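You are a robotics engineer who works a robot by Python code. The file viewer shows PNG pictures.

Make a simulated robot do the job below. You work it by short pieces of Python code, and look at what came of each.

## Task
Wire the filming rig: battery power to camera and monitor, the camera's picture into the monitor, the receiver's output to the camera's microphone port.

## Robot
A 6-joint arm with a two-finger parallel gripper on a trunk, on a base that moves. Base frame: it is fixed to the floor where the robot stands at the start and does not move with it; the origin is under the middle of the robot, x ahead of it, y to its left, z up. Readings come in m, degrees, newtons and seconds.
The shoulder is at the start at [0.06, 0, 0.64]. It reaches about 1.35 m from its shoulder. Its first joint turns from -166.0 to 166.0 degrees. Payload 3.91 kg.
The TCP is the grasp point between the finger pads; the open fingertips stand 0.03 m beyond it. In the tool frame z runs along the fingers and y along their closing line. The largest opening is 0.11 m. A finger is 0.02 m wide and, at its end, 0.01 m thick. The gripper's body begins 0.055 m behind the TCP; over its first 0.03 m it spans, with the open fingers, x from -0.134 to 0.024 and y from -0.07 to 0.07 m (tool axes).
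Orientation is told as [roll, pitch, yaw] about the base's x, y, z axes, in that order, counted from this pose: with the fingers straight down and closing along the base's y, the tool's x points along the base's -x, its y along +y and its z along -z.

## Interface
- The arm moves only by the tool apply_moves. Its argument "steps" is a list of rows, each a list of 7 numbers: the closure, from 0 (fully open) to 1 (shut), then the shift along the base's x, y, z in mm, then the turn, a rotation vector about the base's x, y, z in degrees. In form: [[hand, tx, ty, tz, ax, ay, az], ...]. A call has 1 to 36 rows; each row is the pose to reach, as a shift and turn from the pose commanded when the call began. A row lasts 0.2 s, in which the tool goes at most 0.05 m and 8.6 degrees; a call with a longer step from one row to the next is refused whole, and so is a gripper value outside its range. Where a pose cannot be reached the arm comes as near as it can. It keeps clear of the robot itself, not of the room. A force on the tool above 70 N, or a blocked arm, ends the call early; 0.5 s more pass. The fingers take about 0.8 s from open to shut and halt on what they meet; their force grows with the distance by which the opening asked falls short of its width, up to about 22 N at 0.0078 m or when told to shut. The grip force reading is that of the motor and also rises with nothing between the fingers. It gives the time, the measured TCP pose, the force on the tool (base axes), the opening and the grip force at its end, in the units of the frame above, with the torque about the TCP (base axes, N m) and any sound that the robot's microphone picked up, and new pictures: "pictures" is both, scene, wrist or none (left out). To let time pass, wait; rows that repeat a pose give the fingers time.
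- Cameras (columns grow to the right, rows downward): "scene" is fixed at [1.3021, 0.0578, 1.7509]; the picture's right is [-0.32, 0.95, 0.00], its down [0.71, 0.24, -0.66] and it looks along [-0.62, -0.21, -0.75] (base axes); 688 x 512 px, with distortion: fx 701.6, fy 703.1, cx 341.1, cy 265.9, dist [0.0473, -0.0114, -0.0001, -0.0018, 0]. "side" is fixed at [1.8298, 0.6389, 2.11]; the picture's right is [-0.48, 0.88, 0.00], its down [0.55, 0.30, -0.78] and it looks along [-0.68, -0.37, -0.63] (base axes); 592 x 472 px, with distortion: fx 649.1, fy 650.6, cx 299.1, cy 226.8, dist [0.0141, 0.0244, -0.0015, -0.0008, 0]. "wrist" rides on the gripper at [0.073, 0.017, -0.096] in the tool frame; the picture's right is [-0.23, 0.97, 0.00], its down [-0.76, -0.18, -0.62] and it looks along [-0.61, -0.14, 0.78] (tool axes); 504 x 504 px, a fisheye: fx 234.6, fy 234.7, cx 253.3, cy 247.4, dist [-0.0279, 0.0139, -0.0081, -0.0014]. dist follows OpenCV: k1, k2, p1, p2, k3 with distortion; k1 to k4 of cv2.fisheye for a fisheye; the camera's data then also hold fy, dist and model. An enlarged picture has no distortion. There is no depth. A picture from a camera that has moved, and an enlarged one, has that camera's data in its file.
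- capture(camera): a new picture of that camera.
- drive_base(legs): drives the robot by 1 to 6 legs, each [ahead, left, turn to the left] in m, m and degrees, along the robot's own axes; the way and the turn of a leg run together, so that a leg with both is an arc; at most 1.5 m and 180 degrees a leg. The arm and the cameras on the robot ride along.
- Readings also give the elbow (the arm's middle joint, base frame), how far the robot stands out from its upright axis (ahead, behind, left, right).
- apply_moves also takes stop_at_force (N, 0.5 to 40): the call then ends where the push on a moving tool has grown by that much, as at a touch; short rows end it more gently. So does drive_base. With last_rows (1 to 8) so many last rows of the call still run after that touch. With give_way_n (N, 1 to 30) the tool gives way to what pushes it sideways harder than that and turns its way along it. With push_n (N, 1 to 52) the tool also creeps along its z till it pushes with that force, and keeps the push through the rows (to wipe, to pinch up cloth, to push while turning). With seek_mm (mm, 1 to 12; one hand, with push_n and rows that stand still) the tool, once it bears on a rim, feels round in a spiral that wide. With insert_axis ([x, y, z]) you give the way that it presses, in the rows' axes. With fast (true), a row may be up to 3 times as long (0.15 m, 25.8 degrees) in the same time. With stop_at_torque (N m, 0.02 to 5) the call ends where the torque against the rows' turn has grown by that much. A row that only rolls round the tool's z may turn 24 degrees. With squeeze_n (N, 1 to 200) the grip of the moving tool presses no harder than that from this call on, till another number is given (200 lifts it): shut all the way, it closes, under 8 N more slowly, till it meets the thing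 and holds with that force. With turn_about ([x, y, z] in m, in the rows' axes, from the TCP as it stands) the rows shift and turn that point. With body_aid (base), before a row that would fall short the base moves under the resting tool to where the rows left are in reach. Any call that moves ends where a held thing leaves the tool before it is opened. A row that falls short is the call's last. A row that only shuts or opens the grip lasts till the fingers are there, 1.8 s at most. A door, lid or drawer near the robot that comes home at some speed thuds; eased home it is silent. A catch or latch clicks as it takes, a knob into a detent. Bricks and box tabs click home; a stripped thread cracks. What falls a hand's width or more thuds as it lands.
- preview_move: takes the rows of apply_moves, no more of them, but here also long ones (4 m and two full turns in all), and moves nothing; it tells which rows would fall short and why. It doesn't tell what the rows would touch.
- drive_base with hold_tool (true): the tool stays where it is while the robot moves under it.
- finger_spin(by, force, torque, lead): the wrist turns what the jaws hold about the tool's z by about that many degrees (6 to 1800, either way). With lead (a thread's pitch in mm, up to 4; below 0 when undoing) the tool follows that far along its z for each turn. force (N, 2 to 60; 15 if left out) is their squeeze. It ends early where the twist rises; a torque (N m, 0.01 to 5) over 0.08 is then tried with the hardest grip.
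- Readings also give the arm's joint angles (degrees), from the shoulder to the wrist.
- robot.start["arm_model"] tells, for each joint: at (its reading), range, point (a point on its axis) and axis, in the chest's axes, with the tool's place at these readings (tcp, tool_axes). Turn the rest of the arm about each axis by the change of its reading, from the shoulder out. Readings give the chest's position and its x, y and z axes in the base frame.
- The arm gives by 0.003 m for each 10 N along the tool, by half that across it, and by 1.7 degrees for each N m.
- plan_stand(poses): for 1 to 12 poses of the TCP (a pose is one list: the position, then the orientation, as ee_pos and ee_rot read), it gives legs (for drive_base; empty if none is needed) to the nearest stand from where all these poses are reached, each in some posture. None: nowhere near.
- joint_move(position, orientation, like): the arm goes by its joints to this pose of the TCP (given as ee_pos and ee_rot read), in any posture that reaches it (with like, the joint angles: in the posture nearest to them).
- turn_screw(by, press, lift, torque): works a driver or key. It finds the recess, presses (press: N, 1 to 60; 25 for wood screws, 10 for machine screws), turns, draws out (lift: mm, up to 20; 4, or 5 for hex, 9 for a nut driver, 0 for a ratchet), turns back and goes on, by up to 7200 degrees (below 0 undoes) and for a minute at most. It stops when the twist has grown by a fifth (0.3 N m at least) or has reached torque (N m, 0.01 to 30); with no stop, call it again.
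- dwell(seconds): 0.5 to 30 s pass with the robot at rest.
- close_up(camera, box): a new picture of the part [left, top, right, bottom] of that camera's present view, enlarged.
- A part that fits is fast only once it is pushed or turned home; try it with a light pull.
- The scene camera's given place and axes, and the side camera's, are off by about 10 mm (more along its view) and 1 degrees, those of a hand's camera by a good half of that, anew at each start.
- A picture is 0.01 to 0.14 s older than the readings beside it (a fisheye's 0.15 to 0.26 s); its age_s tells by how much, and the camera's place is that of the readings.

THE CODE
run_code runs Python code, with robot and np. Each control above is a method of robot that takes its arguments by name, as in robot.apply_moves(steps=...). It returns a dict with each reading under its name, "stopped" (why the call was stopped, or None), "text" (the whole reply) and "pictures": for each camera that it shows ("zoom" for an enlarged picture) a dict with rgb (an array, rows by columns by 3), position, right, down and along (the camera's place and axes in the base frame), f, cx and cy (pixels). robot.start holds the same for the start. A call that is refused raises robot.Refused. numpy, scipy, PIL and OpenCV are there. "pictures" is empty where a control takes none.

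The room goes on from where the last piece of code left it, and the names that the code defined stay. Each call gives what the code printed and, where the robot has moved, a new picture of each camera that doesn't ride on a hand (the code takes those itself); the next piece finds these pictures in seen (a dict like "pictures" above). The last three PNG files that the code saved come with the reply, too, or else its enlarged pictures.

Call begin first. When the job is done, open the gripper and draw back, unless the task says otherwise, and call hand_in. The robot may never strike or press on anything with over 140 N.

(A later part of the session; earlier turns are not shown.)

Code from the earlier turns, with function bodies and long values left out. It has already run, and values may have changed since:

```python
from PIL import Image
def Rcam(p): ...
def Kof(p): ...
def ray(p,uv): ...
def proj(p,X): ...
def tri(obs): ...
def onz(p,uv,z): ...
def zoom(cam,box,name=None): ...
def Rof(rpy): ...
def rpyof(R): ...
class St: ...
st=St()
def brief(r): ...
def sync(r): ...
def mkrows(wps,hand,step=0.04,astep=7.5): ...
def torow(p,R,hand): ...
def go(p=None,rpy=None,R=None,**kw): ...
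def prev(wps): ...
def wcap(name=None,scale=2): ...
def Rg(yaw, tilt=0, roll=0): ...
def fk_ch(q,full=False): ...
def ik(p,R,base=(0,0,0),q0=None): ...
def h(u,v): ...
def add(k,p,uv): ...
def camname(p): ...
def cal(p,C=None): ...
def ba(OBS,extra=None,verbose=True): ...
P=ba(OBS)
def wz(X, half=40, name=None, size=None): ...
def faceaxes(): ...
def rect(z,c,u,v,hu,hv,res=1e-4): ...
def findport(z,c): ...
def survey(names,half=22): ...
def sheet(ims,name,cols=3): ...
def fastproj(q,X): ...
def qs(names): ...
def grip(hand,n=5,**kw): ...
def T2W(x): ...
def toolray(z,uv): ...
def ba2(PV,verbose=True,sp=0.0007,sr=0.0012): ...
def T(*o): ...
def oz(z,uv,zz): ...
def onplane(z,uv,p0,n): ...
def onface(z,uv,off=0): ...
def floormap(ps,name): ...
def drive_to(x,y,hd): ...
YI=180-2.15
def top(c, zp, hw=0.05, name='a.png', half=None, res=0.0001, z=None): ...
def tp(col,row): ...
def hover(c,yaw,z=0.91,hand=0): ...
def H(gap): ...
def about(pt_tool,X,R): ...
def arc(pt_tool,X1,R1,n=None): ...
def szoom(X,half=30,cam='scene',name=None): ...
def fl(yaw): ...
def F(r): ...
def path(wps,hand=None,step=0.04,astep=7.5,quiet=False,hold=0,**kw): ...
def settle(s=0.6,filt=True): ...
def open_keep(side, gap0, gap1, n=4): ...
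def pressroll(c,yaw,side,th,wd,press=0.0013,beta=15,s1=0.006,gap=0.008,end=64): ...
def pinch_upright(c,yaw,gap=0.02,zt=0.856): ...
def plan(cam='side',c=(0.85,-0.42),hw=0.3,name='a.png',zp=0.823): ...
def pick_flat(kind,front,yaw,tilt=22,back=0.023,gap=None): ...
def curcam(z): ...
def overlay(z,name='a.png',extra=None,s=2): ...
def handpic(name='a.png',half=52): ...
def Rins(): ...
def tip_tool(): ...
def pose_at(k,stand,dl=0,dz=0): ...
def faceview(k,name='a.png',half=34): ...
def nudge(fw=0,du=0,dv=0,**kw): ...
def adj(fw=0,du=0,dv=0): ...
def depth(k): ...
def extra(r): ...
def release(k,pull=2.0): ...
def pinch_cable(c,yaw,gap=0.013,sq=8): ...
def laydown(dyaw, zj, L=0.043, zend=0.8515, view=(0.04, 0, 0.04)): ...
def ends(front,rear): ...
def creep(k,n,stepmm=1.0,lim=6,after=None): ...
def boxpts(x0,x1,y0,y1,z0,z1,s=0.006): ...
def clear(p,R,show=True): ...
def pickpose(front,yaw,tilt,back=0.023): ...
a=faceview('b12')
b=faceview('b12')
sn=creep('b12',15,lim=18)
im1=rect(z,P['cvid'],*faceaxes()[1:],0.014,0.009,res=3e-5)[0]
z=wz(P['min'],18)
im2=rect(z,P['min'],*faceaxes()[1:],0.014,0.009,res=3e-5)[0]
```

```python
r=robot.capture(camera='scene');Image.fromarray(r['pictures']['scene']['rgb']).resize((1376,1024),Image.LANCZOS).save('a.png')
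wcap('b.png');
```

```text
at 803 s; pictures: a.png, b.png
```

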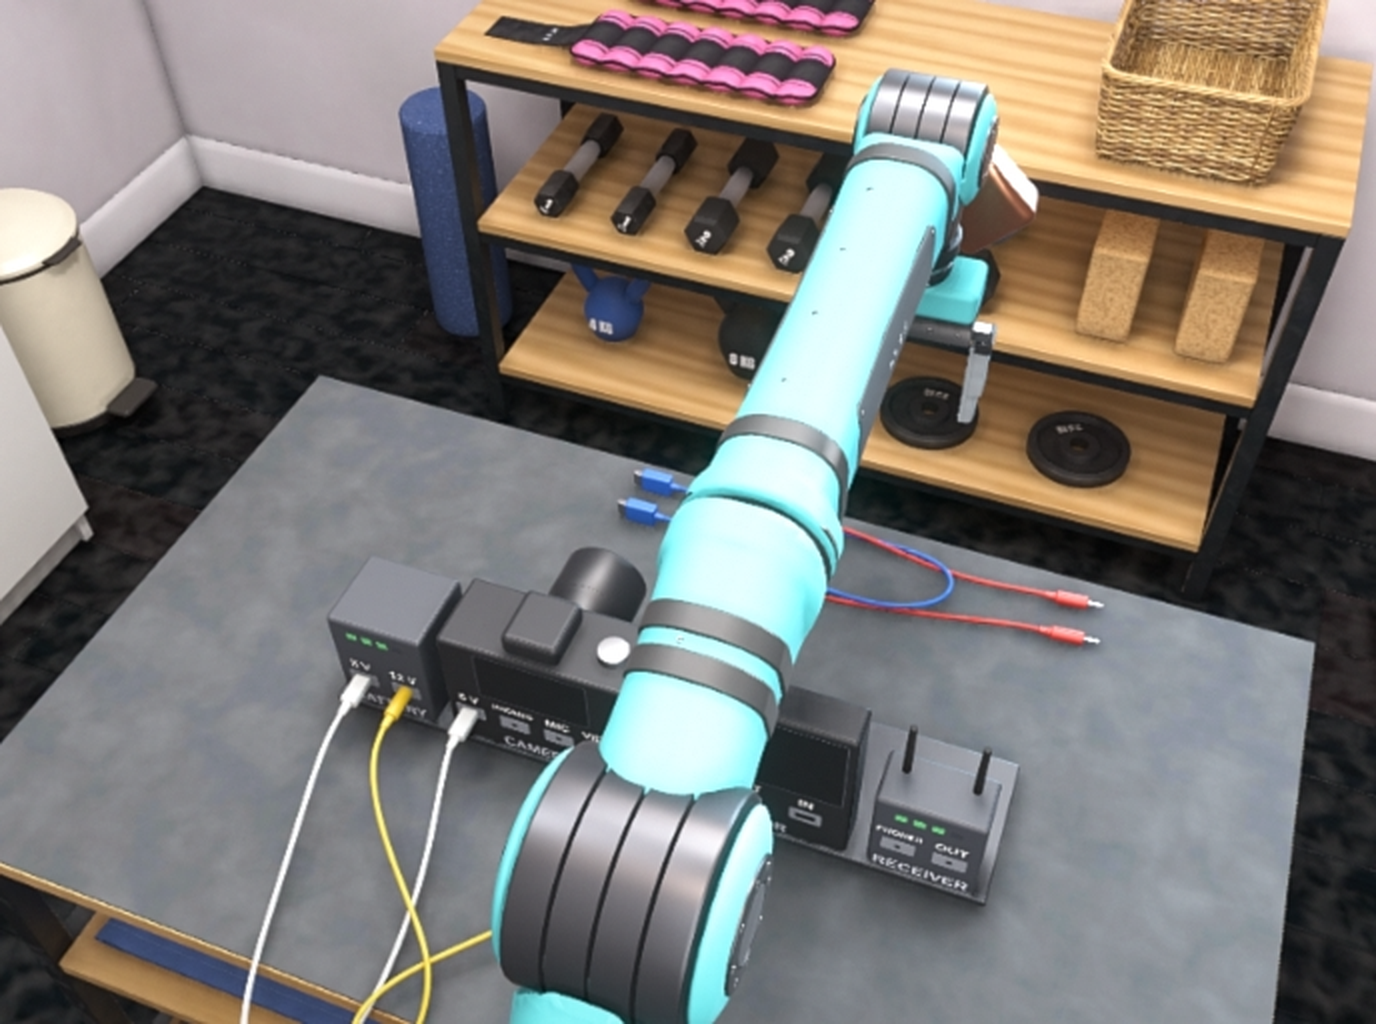

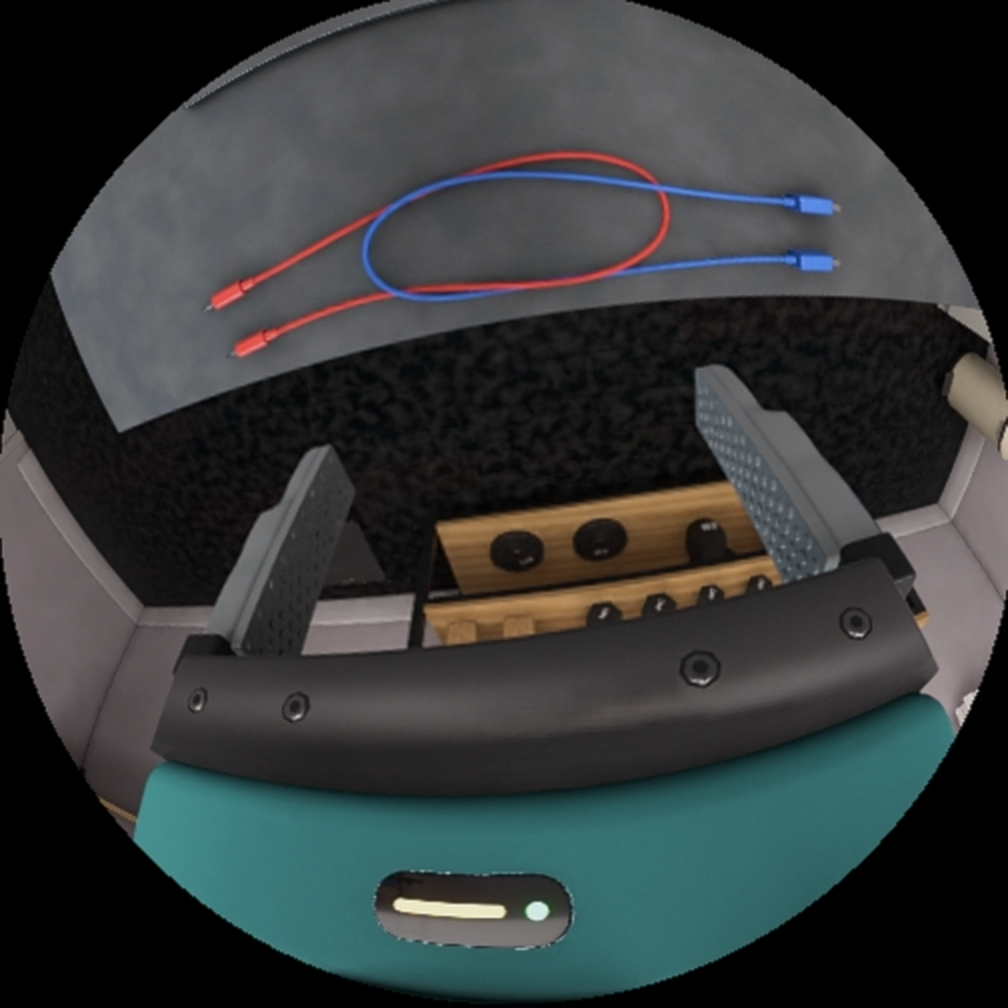

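```python
go([0.42,-0.07,0.93],R=Rg(180,0),quiet=True);settle()
top((0.47,-0.08),0.824,0.13,'a.png',res=2.6e-4)
wz([0.447,-0.11,0.824],45,'b.png');wz([0.447,-0.03,0.824],45,'c.png');
print(st.last['text'])
```

```text
clock: 804.4
ee_pos: [0.4195, -0.0695, 0.9308]
ee_rot: [0.2, -0.1, 179.9]
force: [0.3, 0.3, 0.5]
mean force: [-0.23, -0.19, -0.03]
wrist_torque: [-0.03, 0.0, 0.02]
finger_gap: 0.1101
finger_force: 0.1
joint angles: [-0.3, 31.4, 0.0, 61.5, 0.1, 86.7, -1.7]
elbow: [0.9749, -0.0866, 1.123]
robot x, y, heading: [1.384, -0.1037, 177.8]
stands out: [1.102, 0.304, 0.305, 0.305]
chest position: [1.3194, -0.0966, 0.6391]
chest axes: [[-0.9994, 0.0355, -0.0055], [-0.0355, -0.9994, 0.0], [-0.0055, 0.0002, 1.0]]
at 804 s; pictures: scene, side, a.png, b.png, c.png
```

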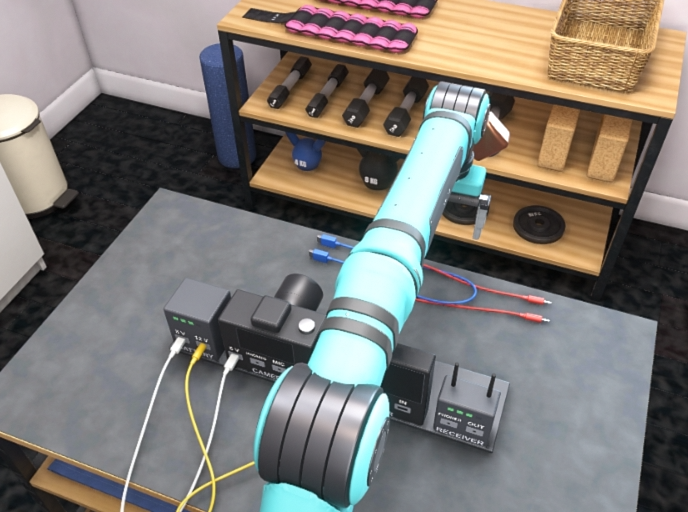

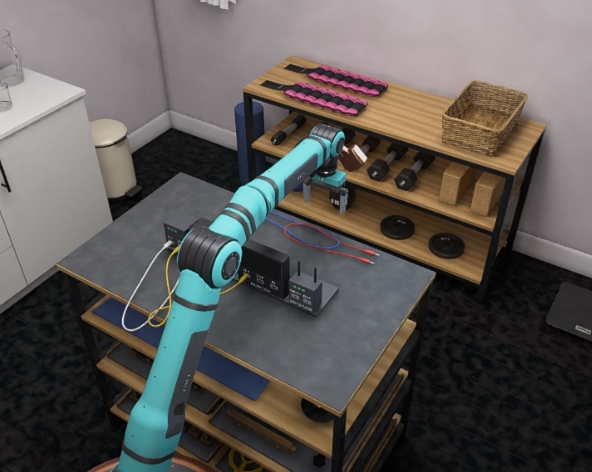

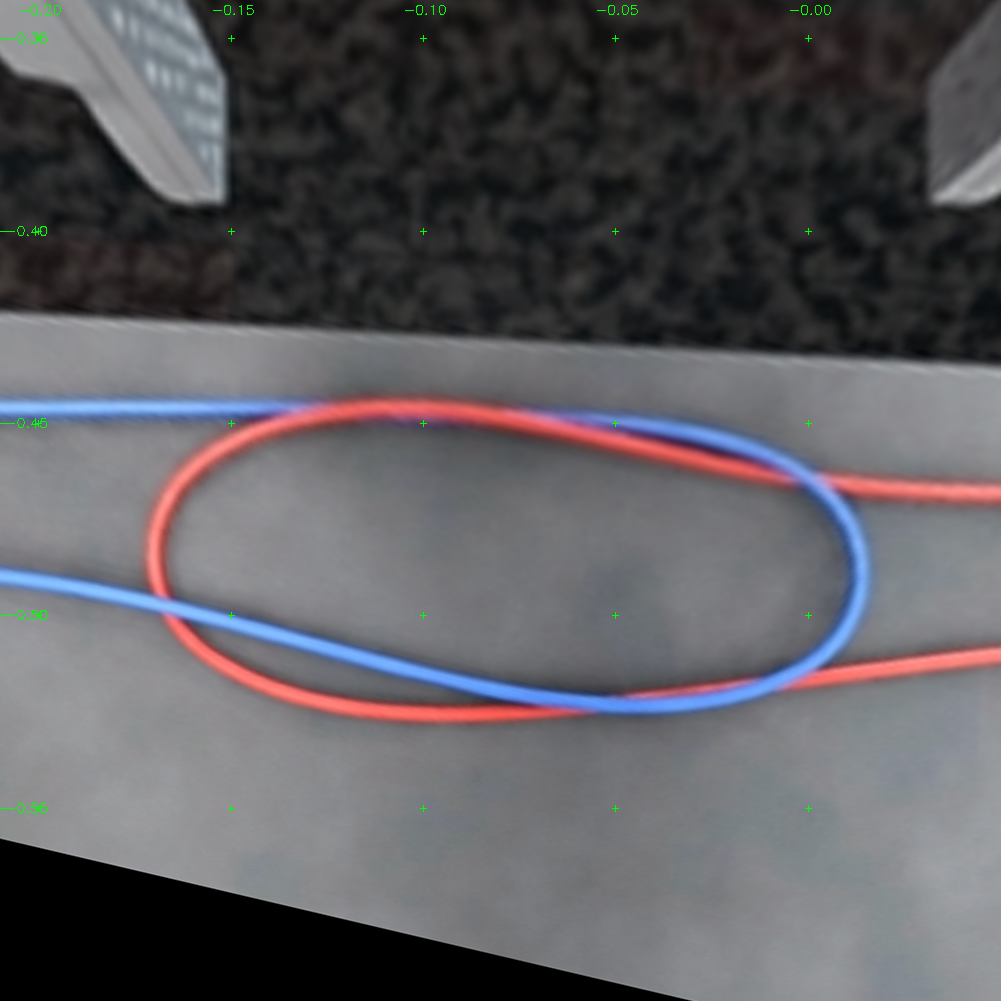

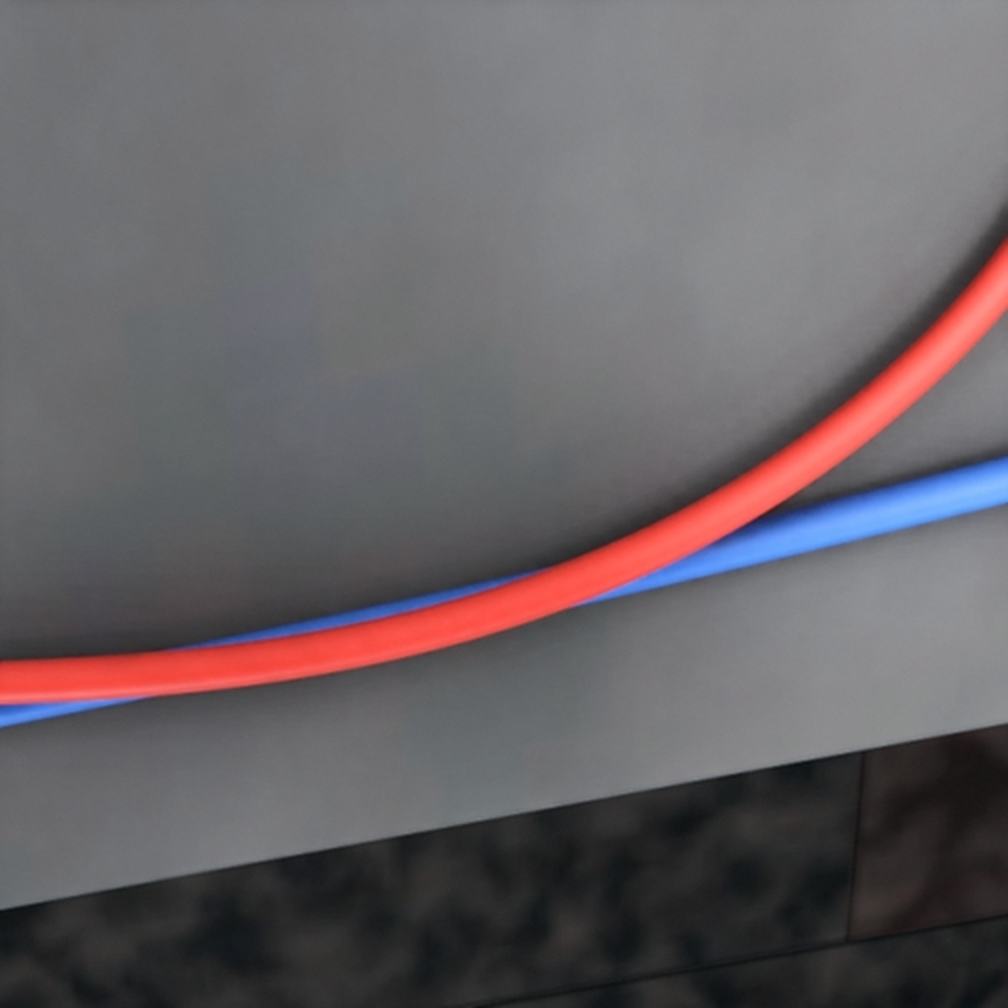

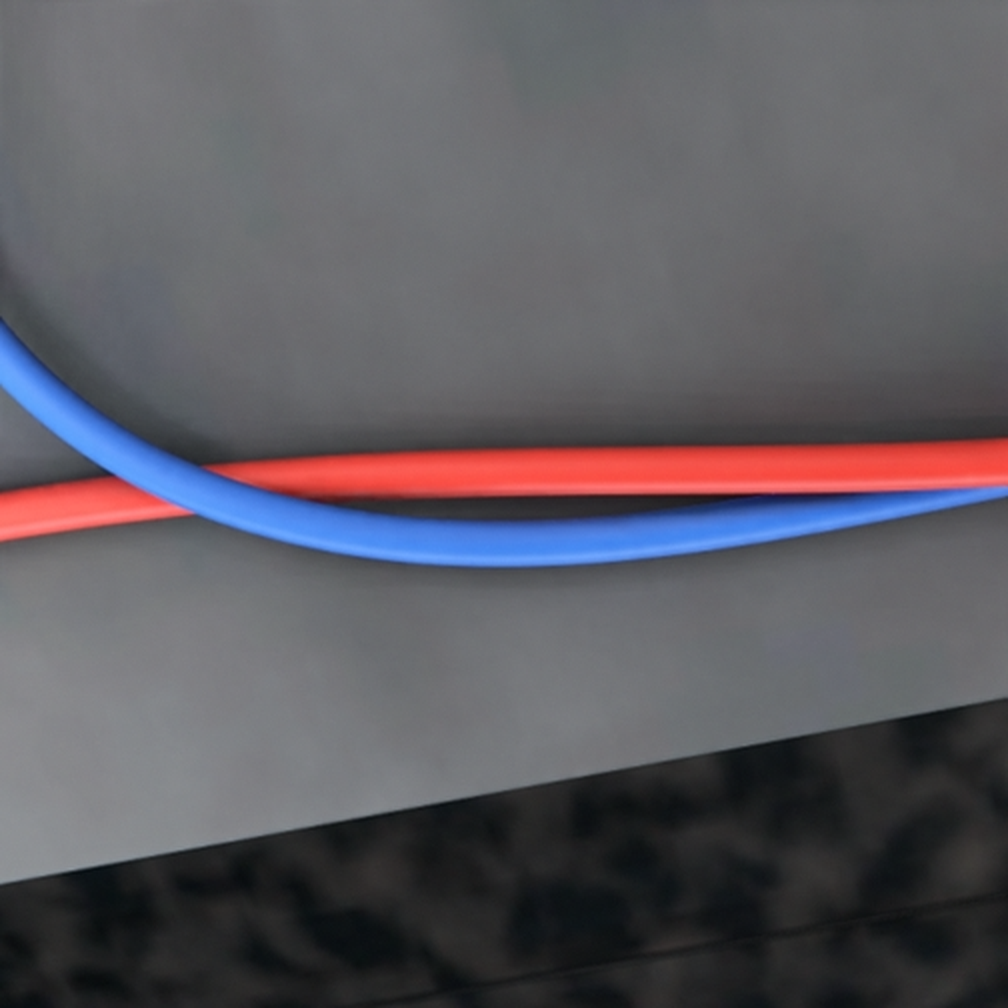

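```python
c=tp(860,570);print(c)
go([0.488,0.012,0.91],R=Rg(180,0),hand=H(0.02),quiet=True);settle()
top((0.488,0.005),0.826,0.04,'a.png');
```

```text
[0.4882 0.0136 0.824 ]
at 807 s; pictures: scene, side, a.png
```

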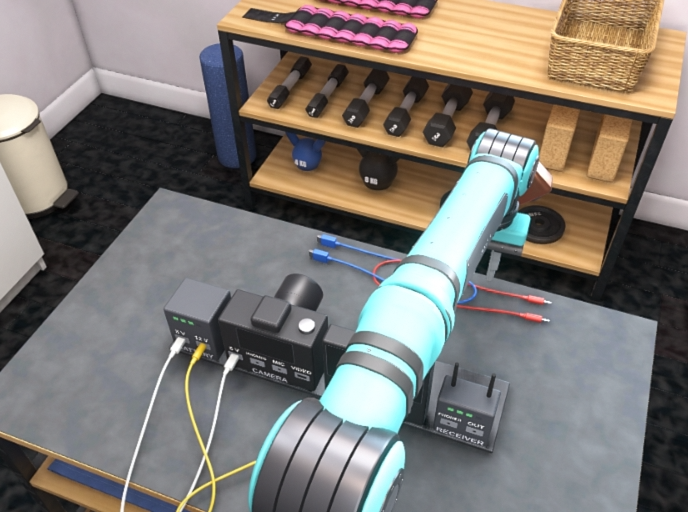

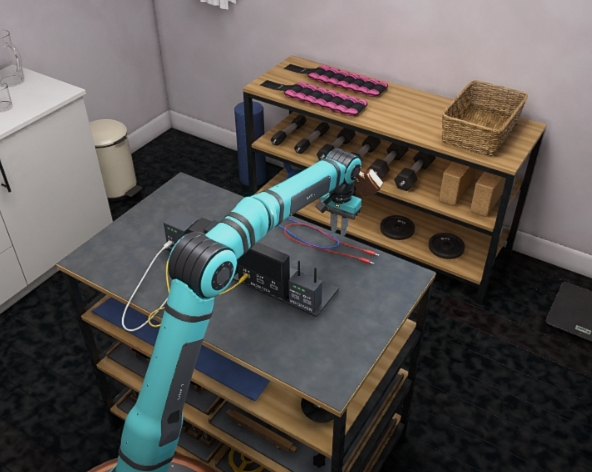

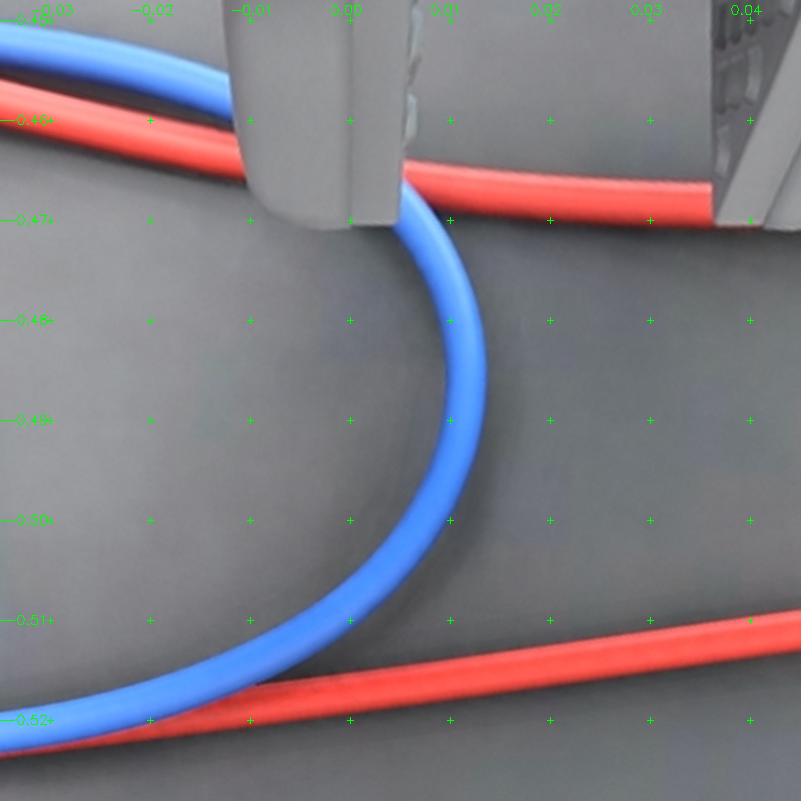

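```python
pinch_cable((0.4885,0.0112),180,gap=0.016,sq=12)
go([0.486,0.005,0.91],step=0.01,quiet=True);settle()
wcap('a.png');szoom([0.47,-0.08,0.84],110,'side','b.png');print(st.last['finger_gap'],F(st.last))
```

```text
gap 0.0034 [ 0.07 -0.14 -0.02]
0.0034 [ 0.12 -0.1  -0.25]
at 817 s; pictures: scene, side, a.png, b.png
```

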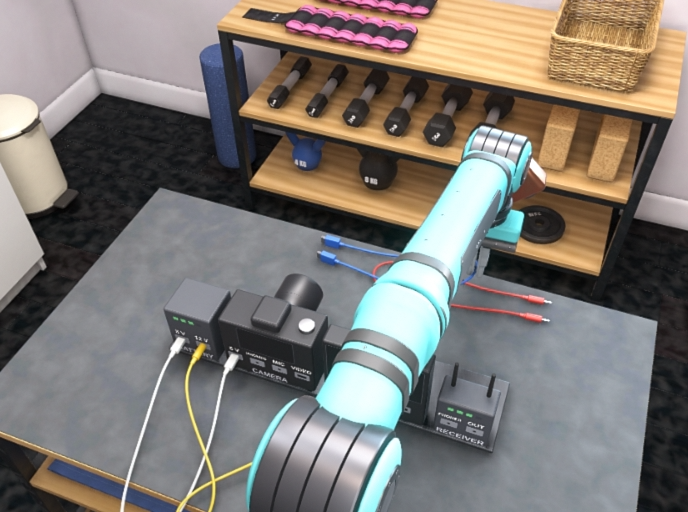

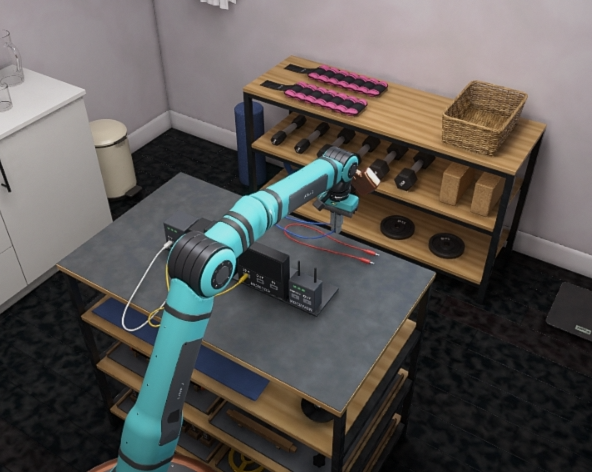

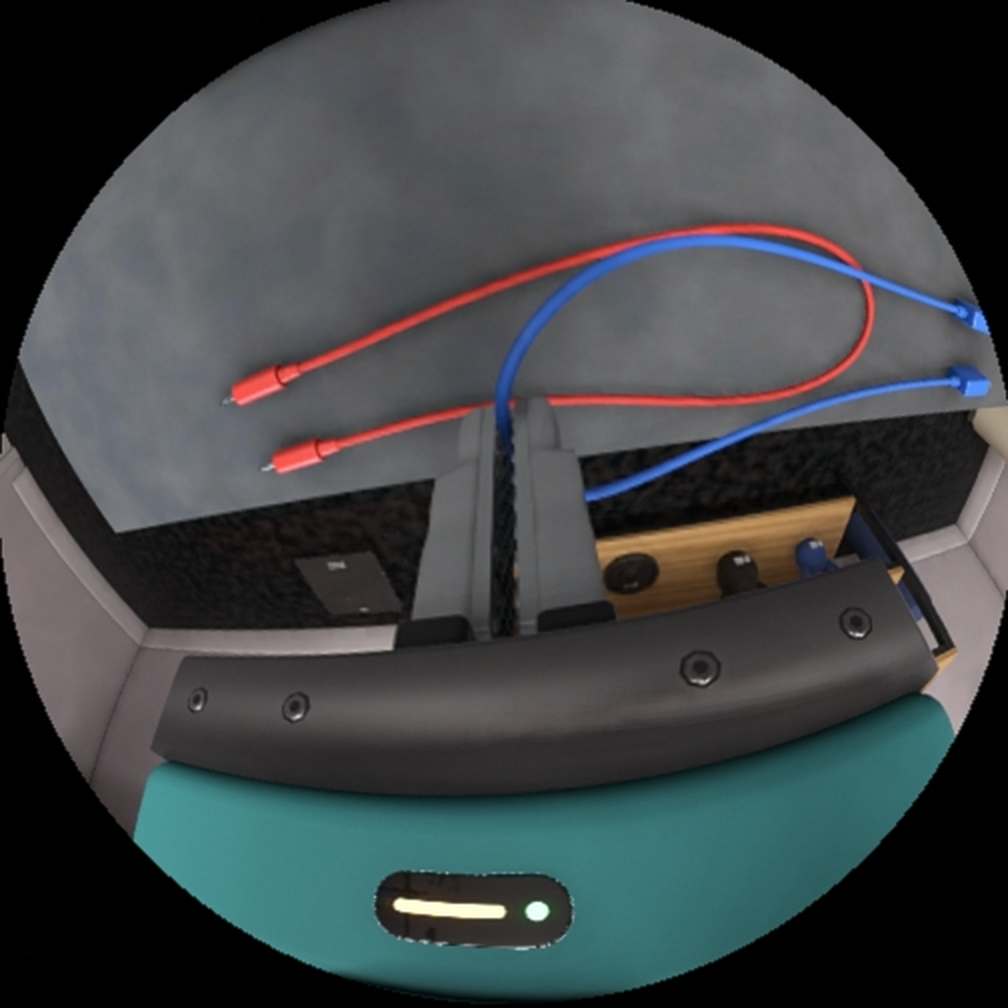

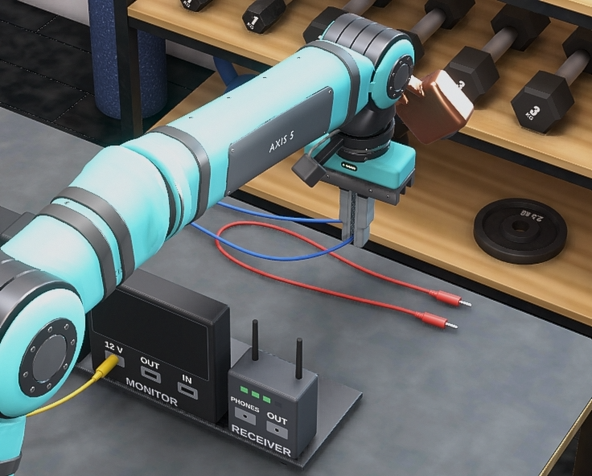

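```python
wps=[(np.array([0.486+0.02*i/7,-0.265+0.28*np.cos(np.radians(a)),0.85+0.28*np.sin(np.radians(a))]),Rg(180,0)) for i,a in enumerate((20,28,36,44,52,60,66,70))]
wps+=[(np.array([0.51,-0.17,1.16]),Rg(180,0)),(np.array([0.52,-0.17,1.23]),Rg(180,0))]
path(wps,step=0.015,quiet=True);settle(1.5)
wcap('a.png');szoom([0.52,-0.17,1.02],130,'side','b.png');szoom([0.52,-0.17,1.02],170,'scene','c.png');print(st.last['finger_gap'],F(st.last))
```

```text
!! off target [ 0.52 -0.17  1.23]
pos [ 0.5172 -0.1705  1.2029] rot [0.0, -0.3, -180.0] F [-0.6, -0.5, -0.6] T [0.01, 0.0, -0.01] gap 0.0034 ff 11.2 J [-7.2, 28.7, 0.0, 36.0, 0.1, 114.6, 5.2] stop: None
   > out of reach, approached as far as the arm can: row 30 (row 30: joint 5 at its end (1 is at the shoulder); short by 0.013 m and 0.0 degrees)
   > joints allow a turn about the tool's z of: [130.0, -140.0]
0.0034 [-0.05  0.13 -0.28]
at 826 s; pictures: scene, side, a.png, b.png, c.png
```

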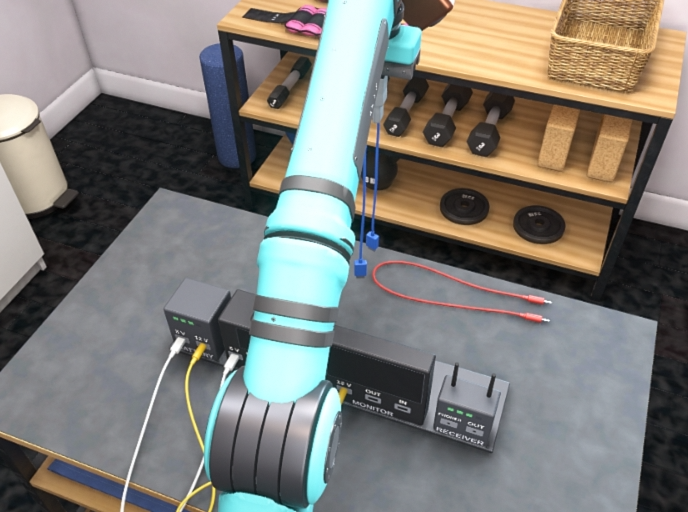

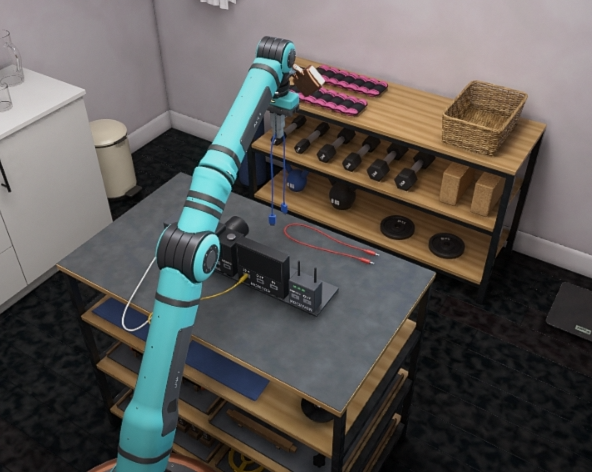

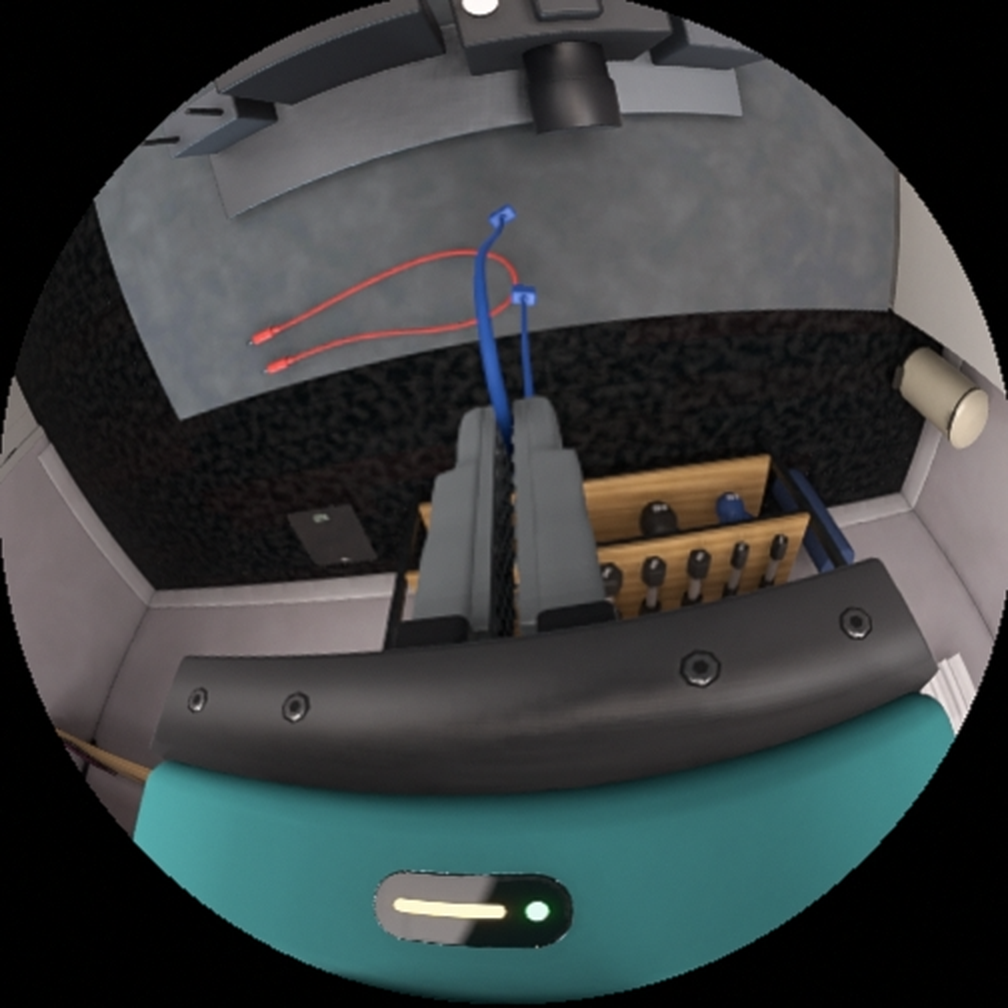

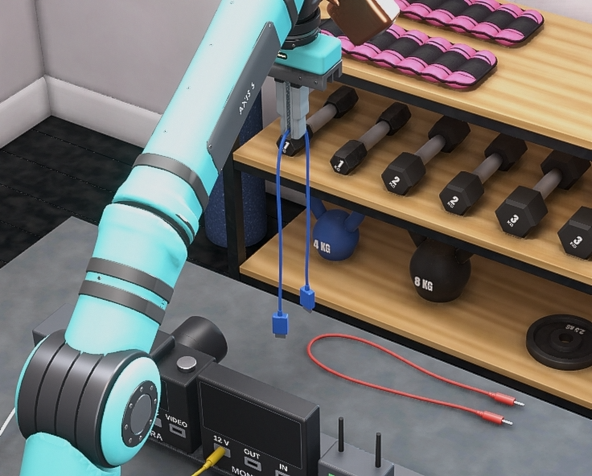

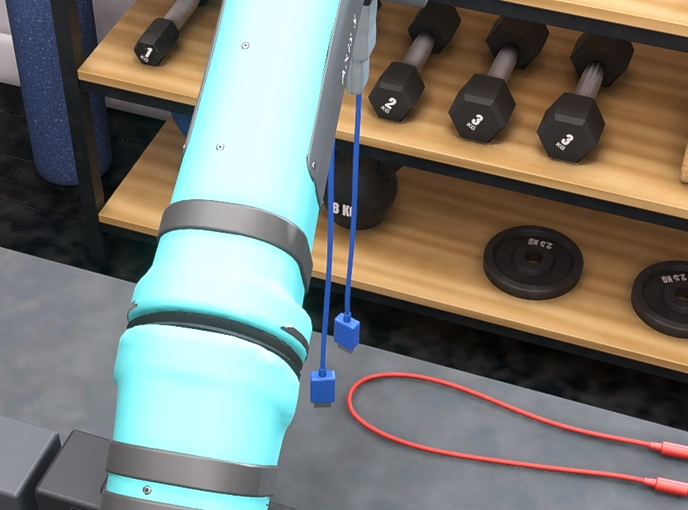

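```python
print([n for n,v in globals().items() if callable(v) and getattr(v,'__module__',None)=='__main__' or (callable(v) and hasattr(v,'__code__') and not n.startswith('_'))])
z1=szoom([0.52,-0.17,1.02],130,'side','b.png');z2=szoom([0.52,-0.17,1.02],170,'scene','c.png')
def tri2(za,ua,zb,ub):
    A=np.zeros((3,3));b=np.zeros(3)
    for z,u in((za,ua),(zb,ub)):
        q=cal(z);p0=onz(q,u,0.8);p1=onz(q,u,1.2);d=(p1-p0)/np.linalg.norm(p1-p0);M=np.eye(3)-np.outer(d,d);A+=M;b+=M@p0
    return np.linalg.solve(A,b)
print(tri2(z1,(280,336),z2,(322,405)),tri2(z1,(309,310),z2,(347,350)))
B=st.last['robot x, y, heading']
for p,R in [((0.56,0.2,1.2),Rg(180,0)),((0.56,0.2,1.22),Rg(180,10)),((0.72,0.2,1.22),Rg(180,10)),((0.88,0.2,1.22),Rg(180,10)),((0.88,-0.05,1.22),Rg(270,0,0)),((0.88,-0.05,1.18),Rg(270,0,0)),((0.88,0.2,0.86),Rg(270,0,0))]:
    print(p,ik(p,R,B))
```

```text
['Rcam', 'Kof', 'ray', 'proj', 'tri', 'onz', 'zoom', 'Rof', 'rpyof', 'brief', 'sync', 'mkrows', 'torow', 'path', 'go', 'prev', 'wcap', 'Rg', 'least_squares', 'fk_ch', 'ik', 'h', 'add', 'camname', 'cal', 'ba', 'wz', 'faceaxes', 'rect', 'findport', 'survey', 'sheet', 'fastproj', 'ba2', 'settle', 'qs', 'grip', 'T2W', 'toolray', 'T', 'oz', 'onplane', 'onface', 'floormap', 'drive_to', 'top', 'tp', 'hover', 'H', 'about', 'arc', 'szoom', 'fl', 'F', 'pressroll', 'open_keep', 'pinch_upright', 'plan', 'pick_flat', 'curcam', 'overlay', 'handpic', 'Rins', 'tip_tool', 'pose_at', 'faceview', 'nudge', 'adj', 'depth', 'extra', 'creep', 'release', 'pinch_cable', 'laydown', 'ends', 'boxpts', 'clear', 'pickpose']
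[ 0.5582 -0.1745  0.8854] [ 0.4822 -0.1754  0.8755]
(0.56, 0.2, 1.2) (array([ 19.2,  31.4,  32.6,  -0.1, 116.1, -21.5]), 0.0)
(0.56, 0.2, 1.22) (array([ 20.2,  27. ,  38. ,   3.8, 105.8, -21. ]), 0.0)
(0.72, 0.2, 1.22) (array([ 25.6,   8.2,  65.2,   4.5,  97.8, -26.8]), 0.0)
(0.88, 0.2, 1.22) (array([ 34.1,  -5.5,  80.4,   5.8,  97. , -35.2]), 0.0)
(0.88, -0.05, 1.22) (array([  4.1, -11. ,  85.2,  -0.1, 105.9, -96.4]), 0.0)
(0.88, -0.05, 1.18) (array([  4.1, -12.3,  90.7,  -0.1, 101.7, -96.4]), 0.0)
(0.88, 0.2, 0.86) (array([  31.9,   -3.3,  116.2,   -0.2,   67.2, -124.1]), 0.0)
at 826 s; pictures: b.png, c.png
```

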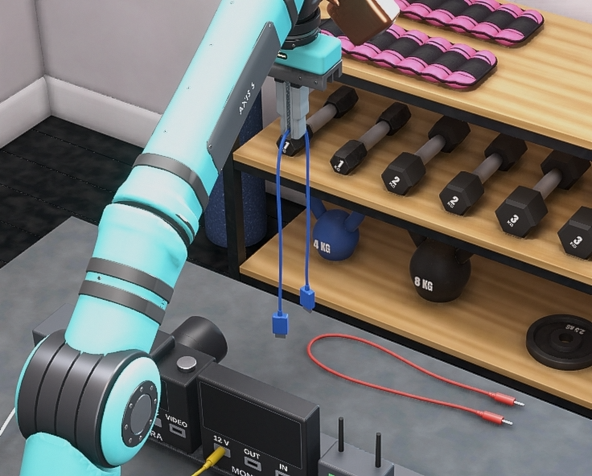

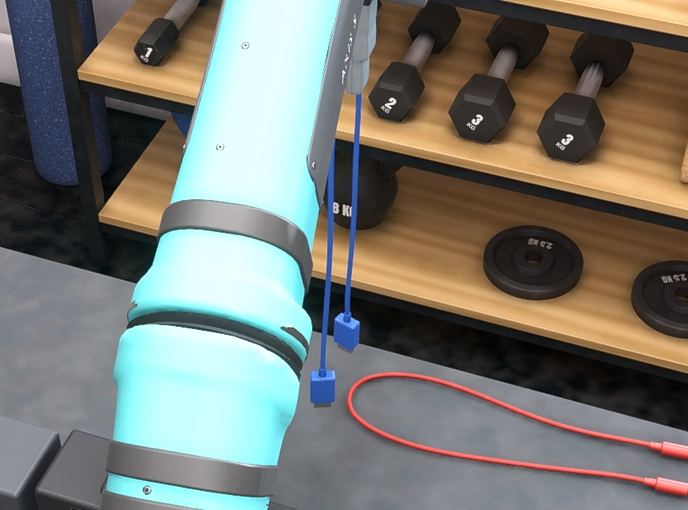

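```python
path([(np.array([0.52,-0.15,1.185]),Rg(180,3)),(np.array([0.525,0.12,1.185]),Rg(180,5)),(np.array([0.55,0.18,1.19]),Rg(180,5)),(np.array([0.62,0.20,1.195]),Rg(180,3)),(np.array([0.80,0.20,1.20]),Rg(180,0)),(np.array([0.87,0.17,1.20]),Rg(195,0)),(np.array([0.89,0.10,1.19]),Rg(220,0)),(np.array([0.89,-0.04,1.17]),Rg(248,0))],step=0.02,astep=4,quiet=True);settle(3)
wcap('a.png');szoom([0.89,-0.04,0.98],130,'side','b.png');print(st.last['finger_gap'],F(st.last),st.last['joint angles'])
wz([0.89,-0.04,0.87],45,'c.png');
```

```text
0.0034 [ 0.13 -0.13 -0.45] [5.4, -13.6, 0.0, 92.6, 0.2, 100.8, -75.5]
at 843 s; pictures: scene, side, a.png, b.png, c.png
```

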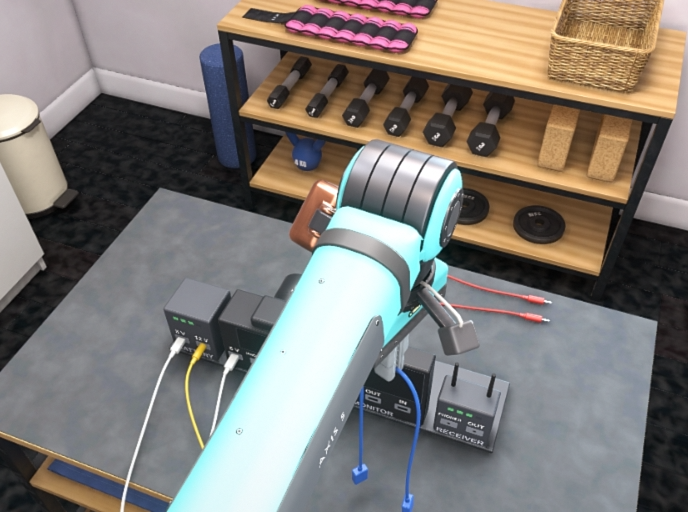

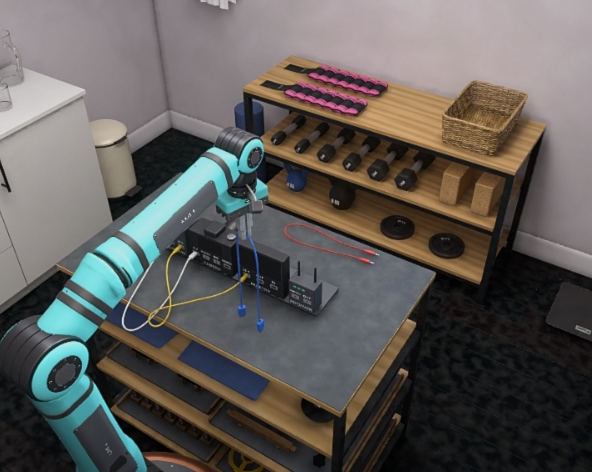

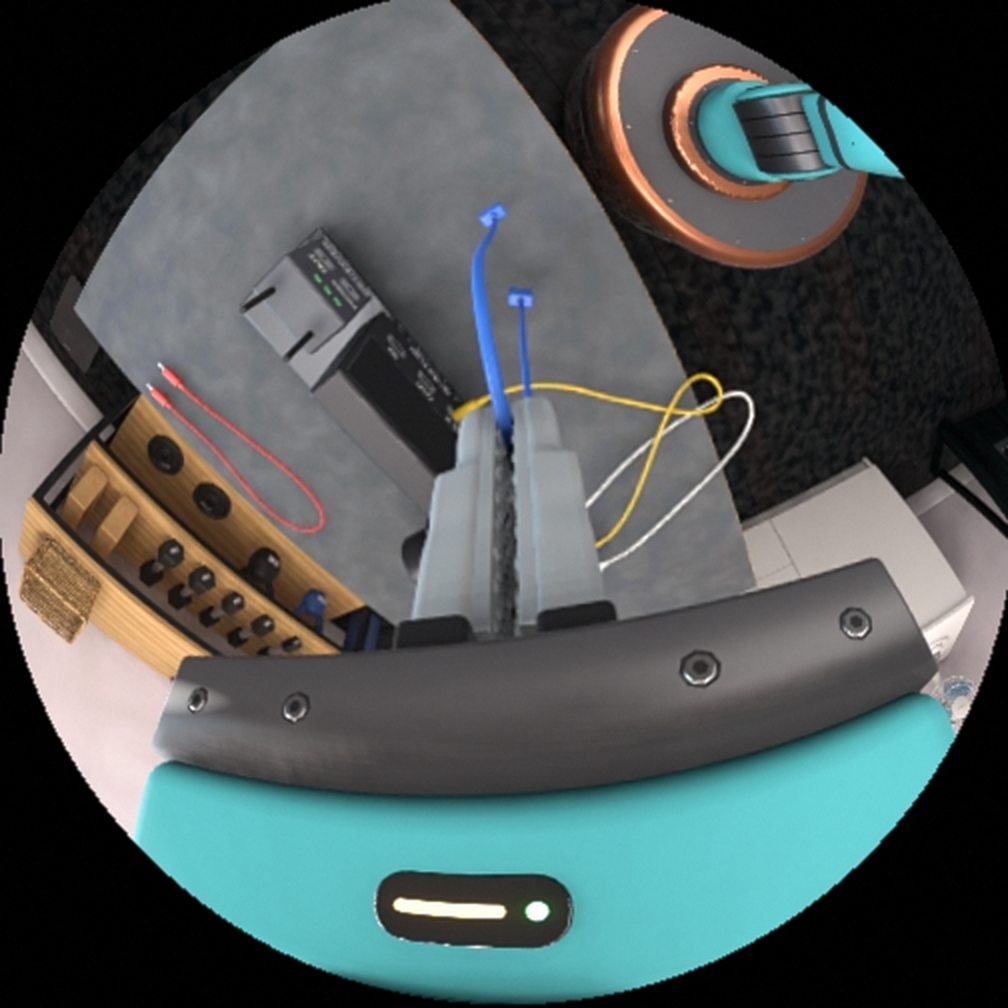

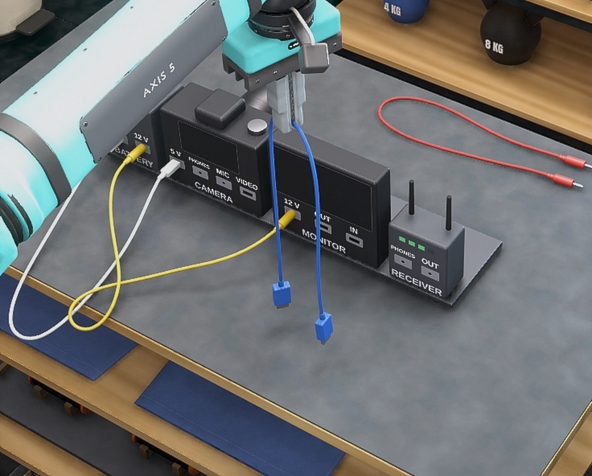

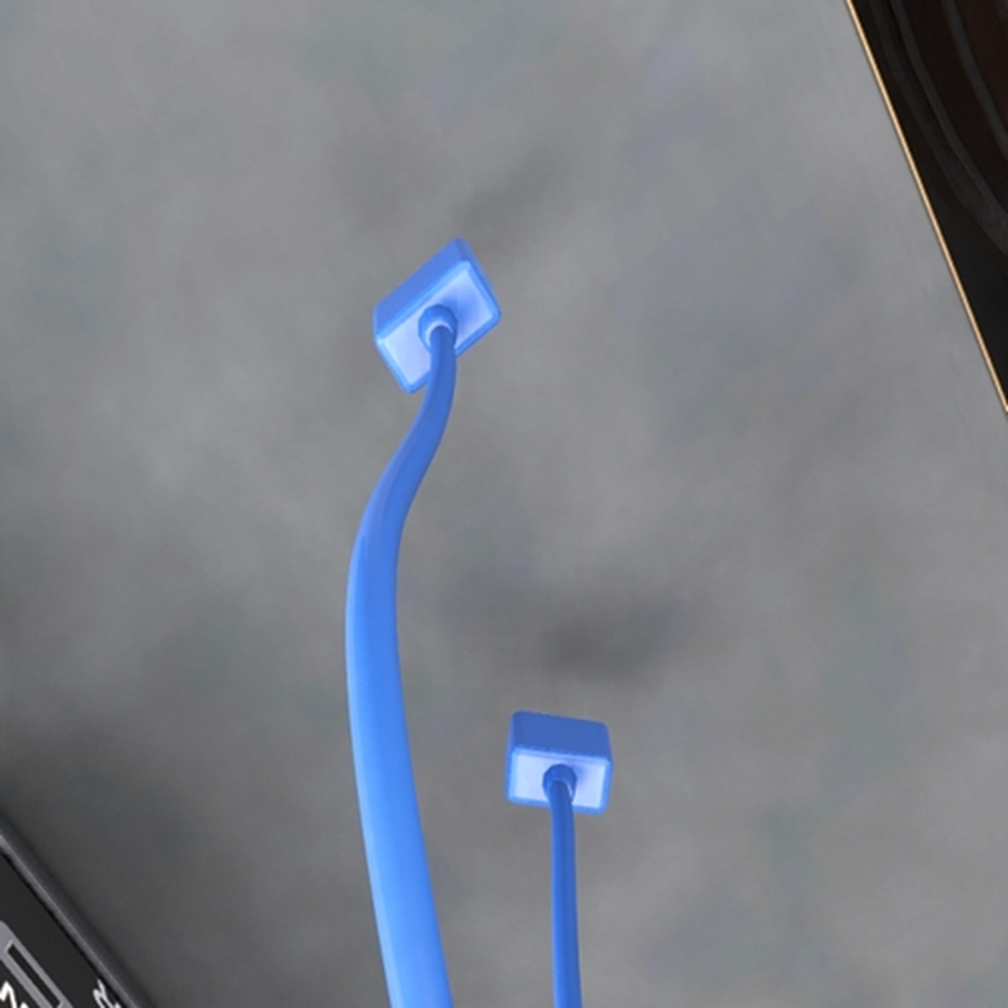

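```python
top((0.89,-0.04),0.883,0.06,'a.png',res=1.3e-4);
```

```text
at 843 s; pictures: a.png
```

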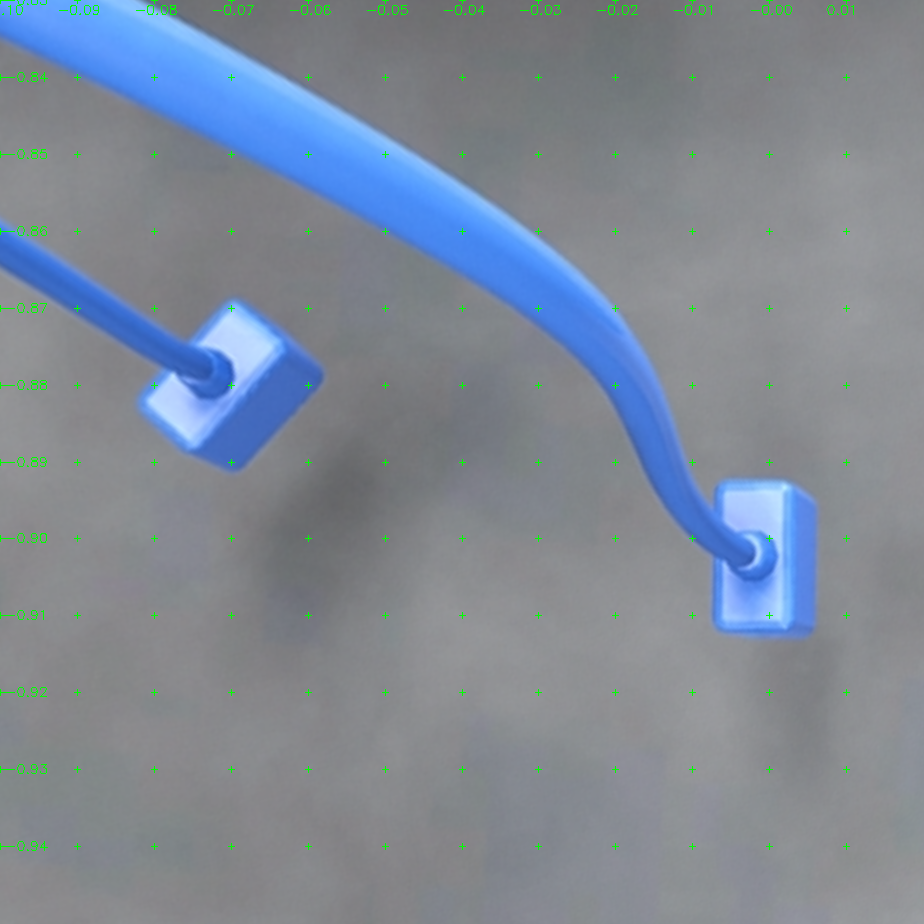

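```python
p0=np.array([0.89,-0.04,1.143])
def W(dy,dz,yaw,dx=0): return (p0+[dx,dy,dz],Rg(yaw,0))
ims=[]
for seg in ([W(0,-0.003,250)],[W(0.03,-0.014,250,.003),W(0.06,-0.032,250,.006)],[W(0.09,-0.052,250,.008),W(0.12,-0.076,248,.01)],[W(0.15,-0.105,240,.01),W(0.18,-0.14,230,.01)]):
    path(seg,step=0.008,quiet=True);settle(1);ims.append(szoom([0.89,0.0,0.87],60,'side')['rgb'])
sheet(ims,'a.png',2)
```

```text
at 856 s; pictures: scene, side, a.png
```

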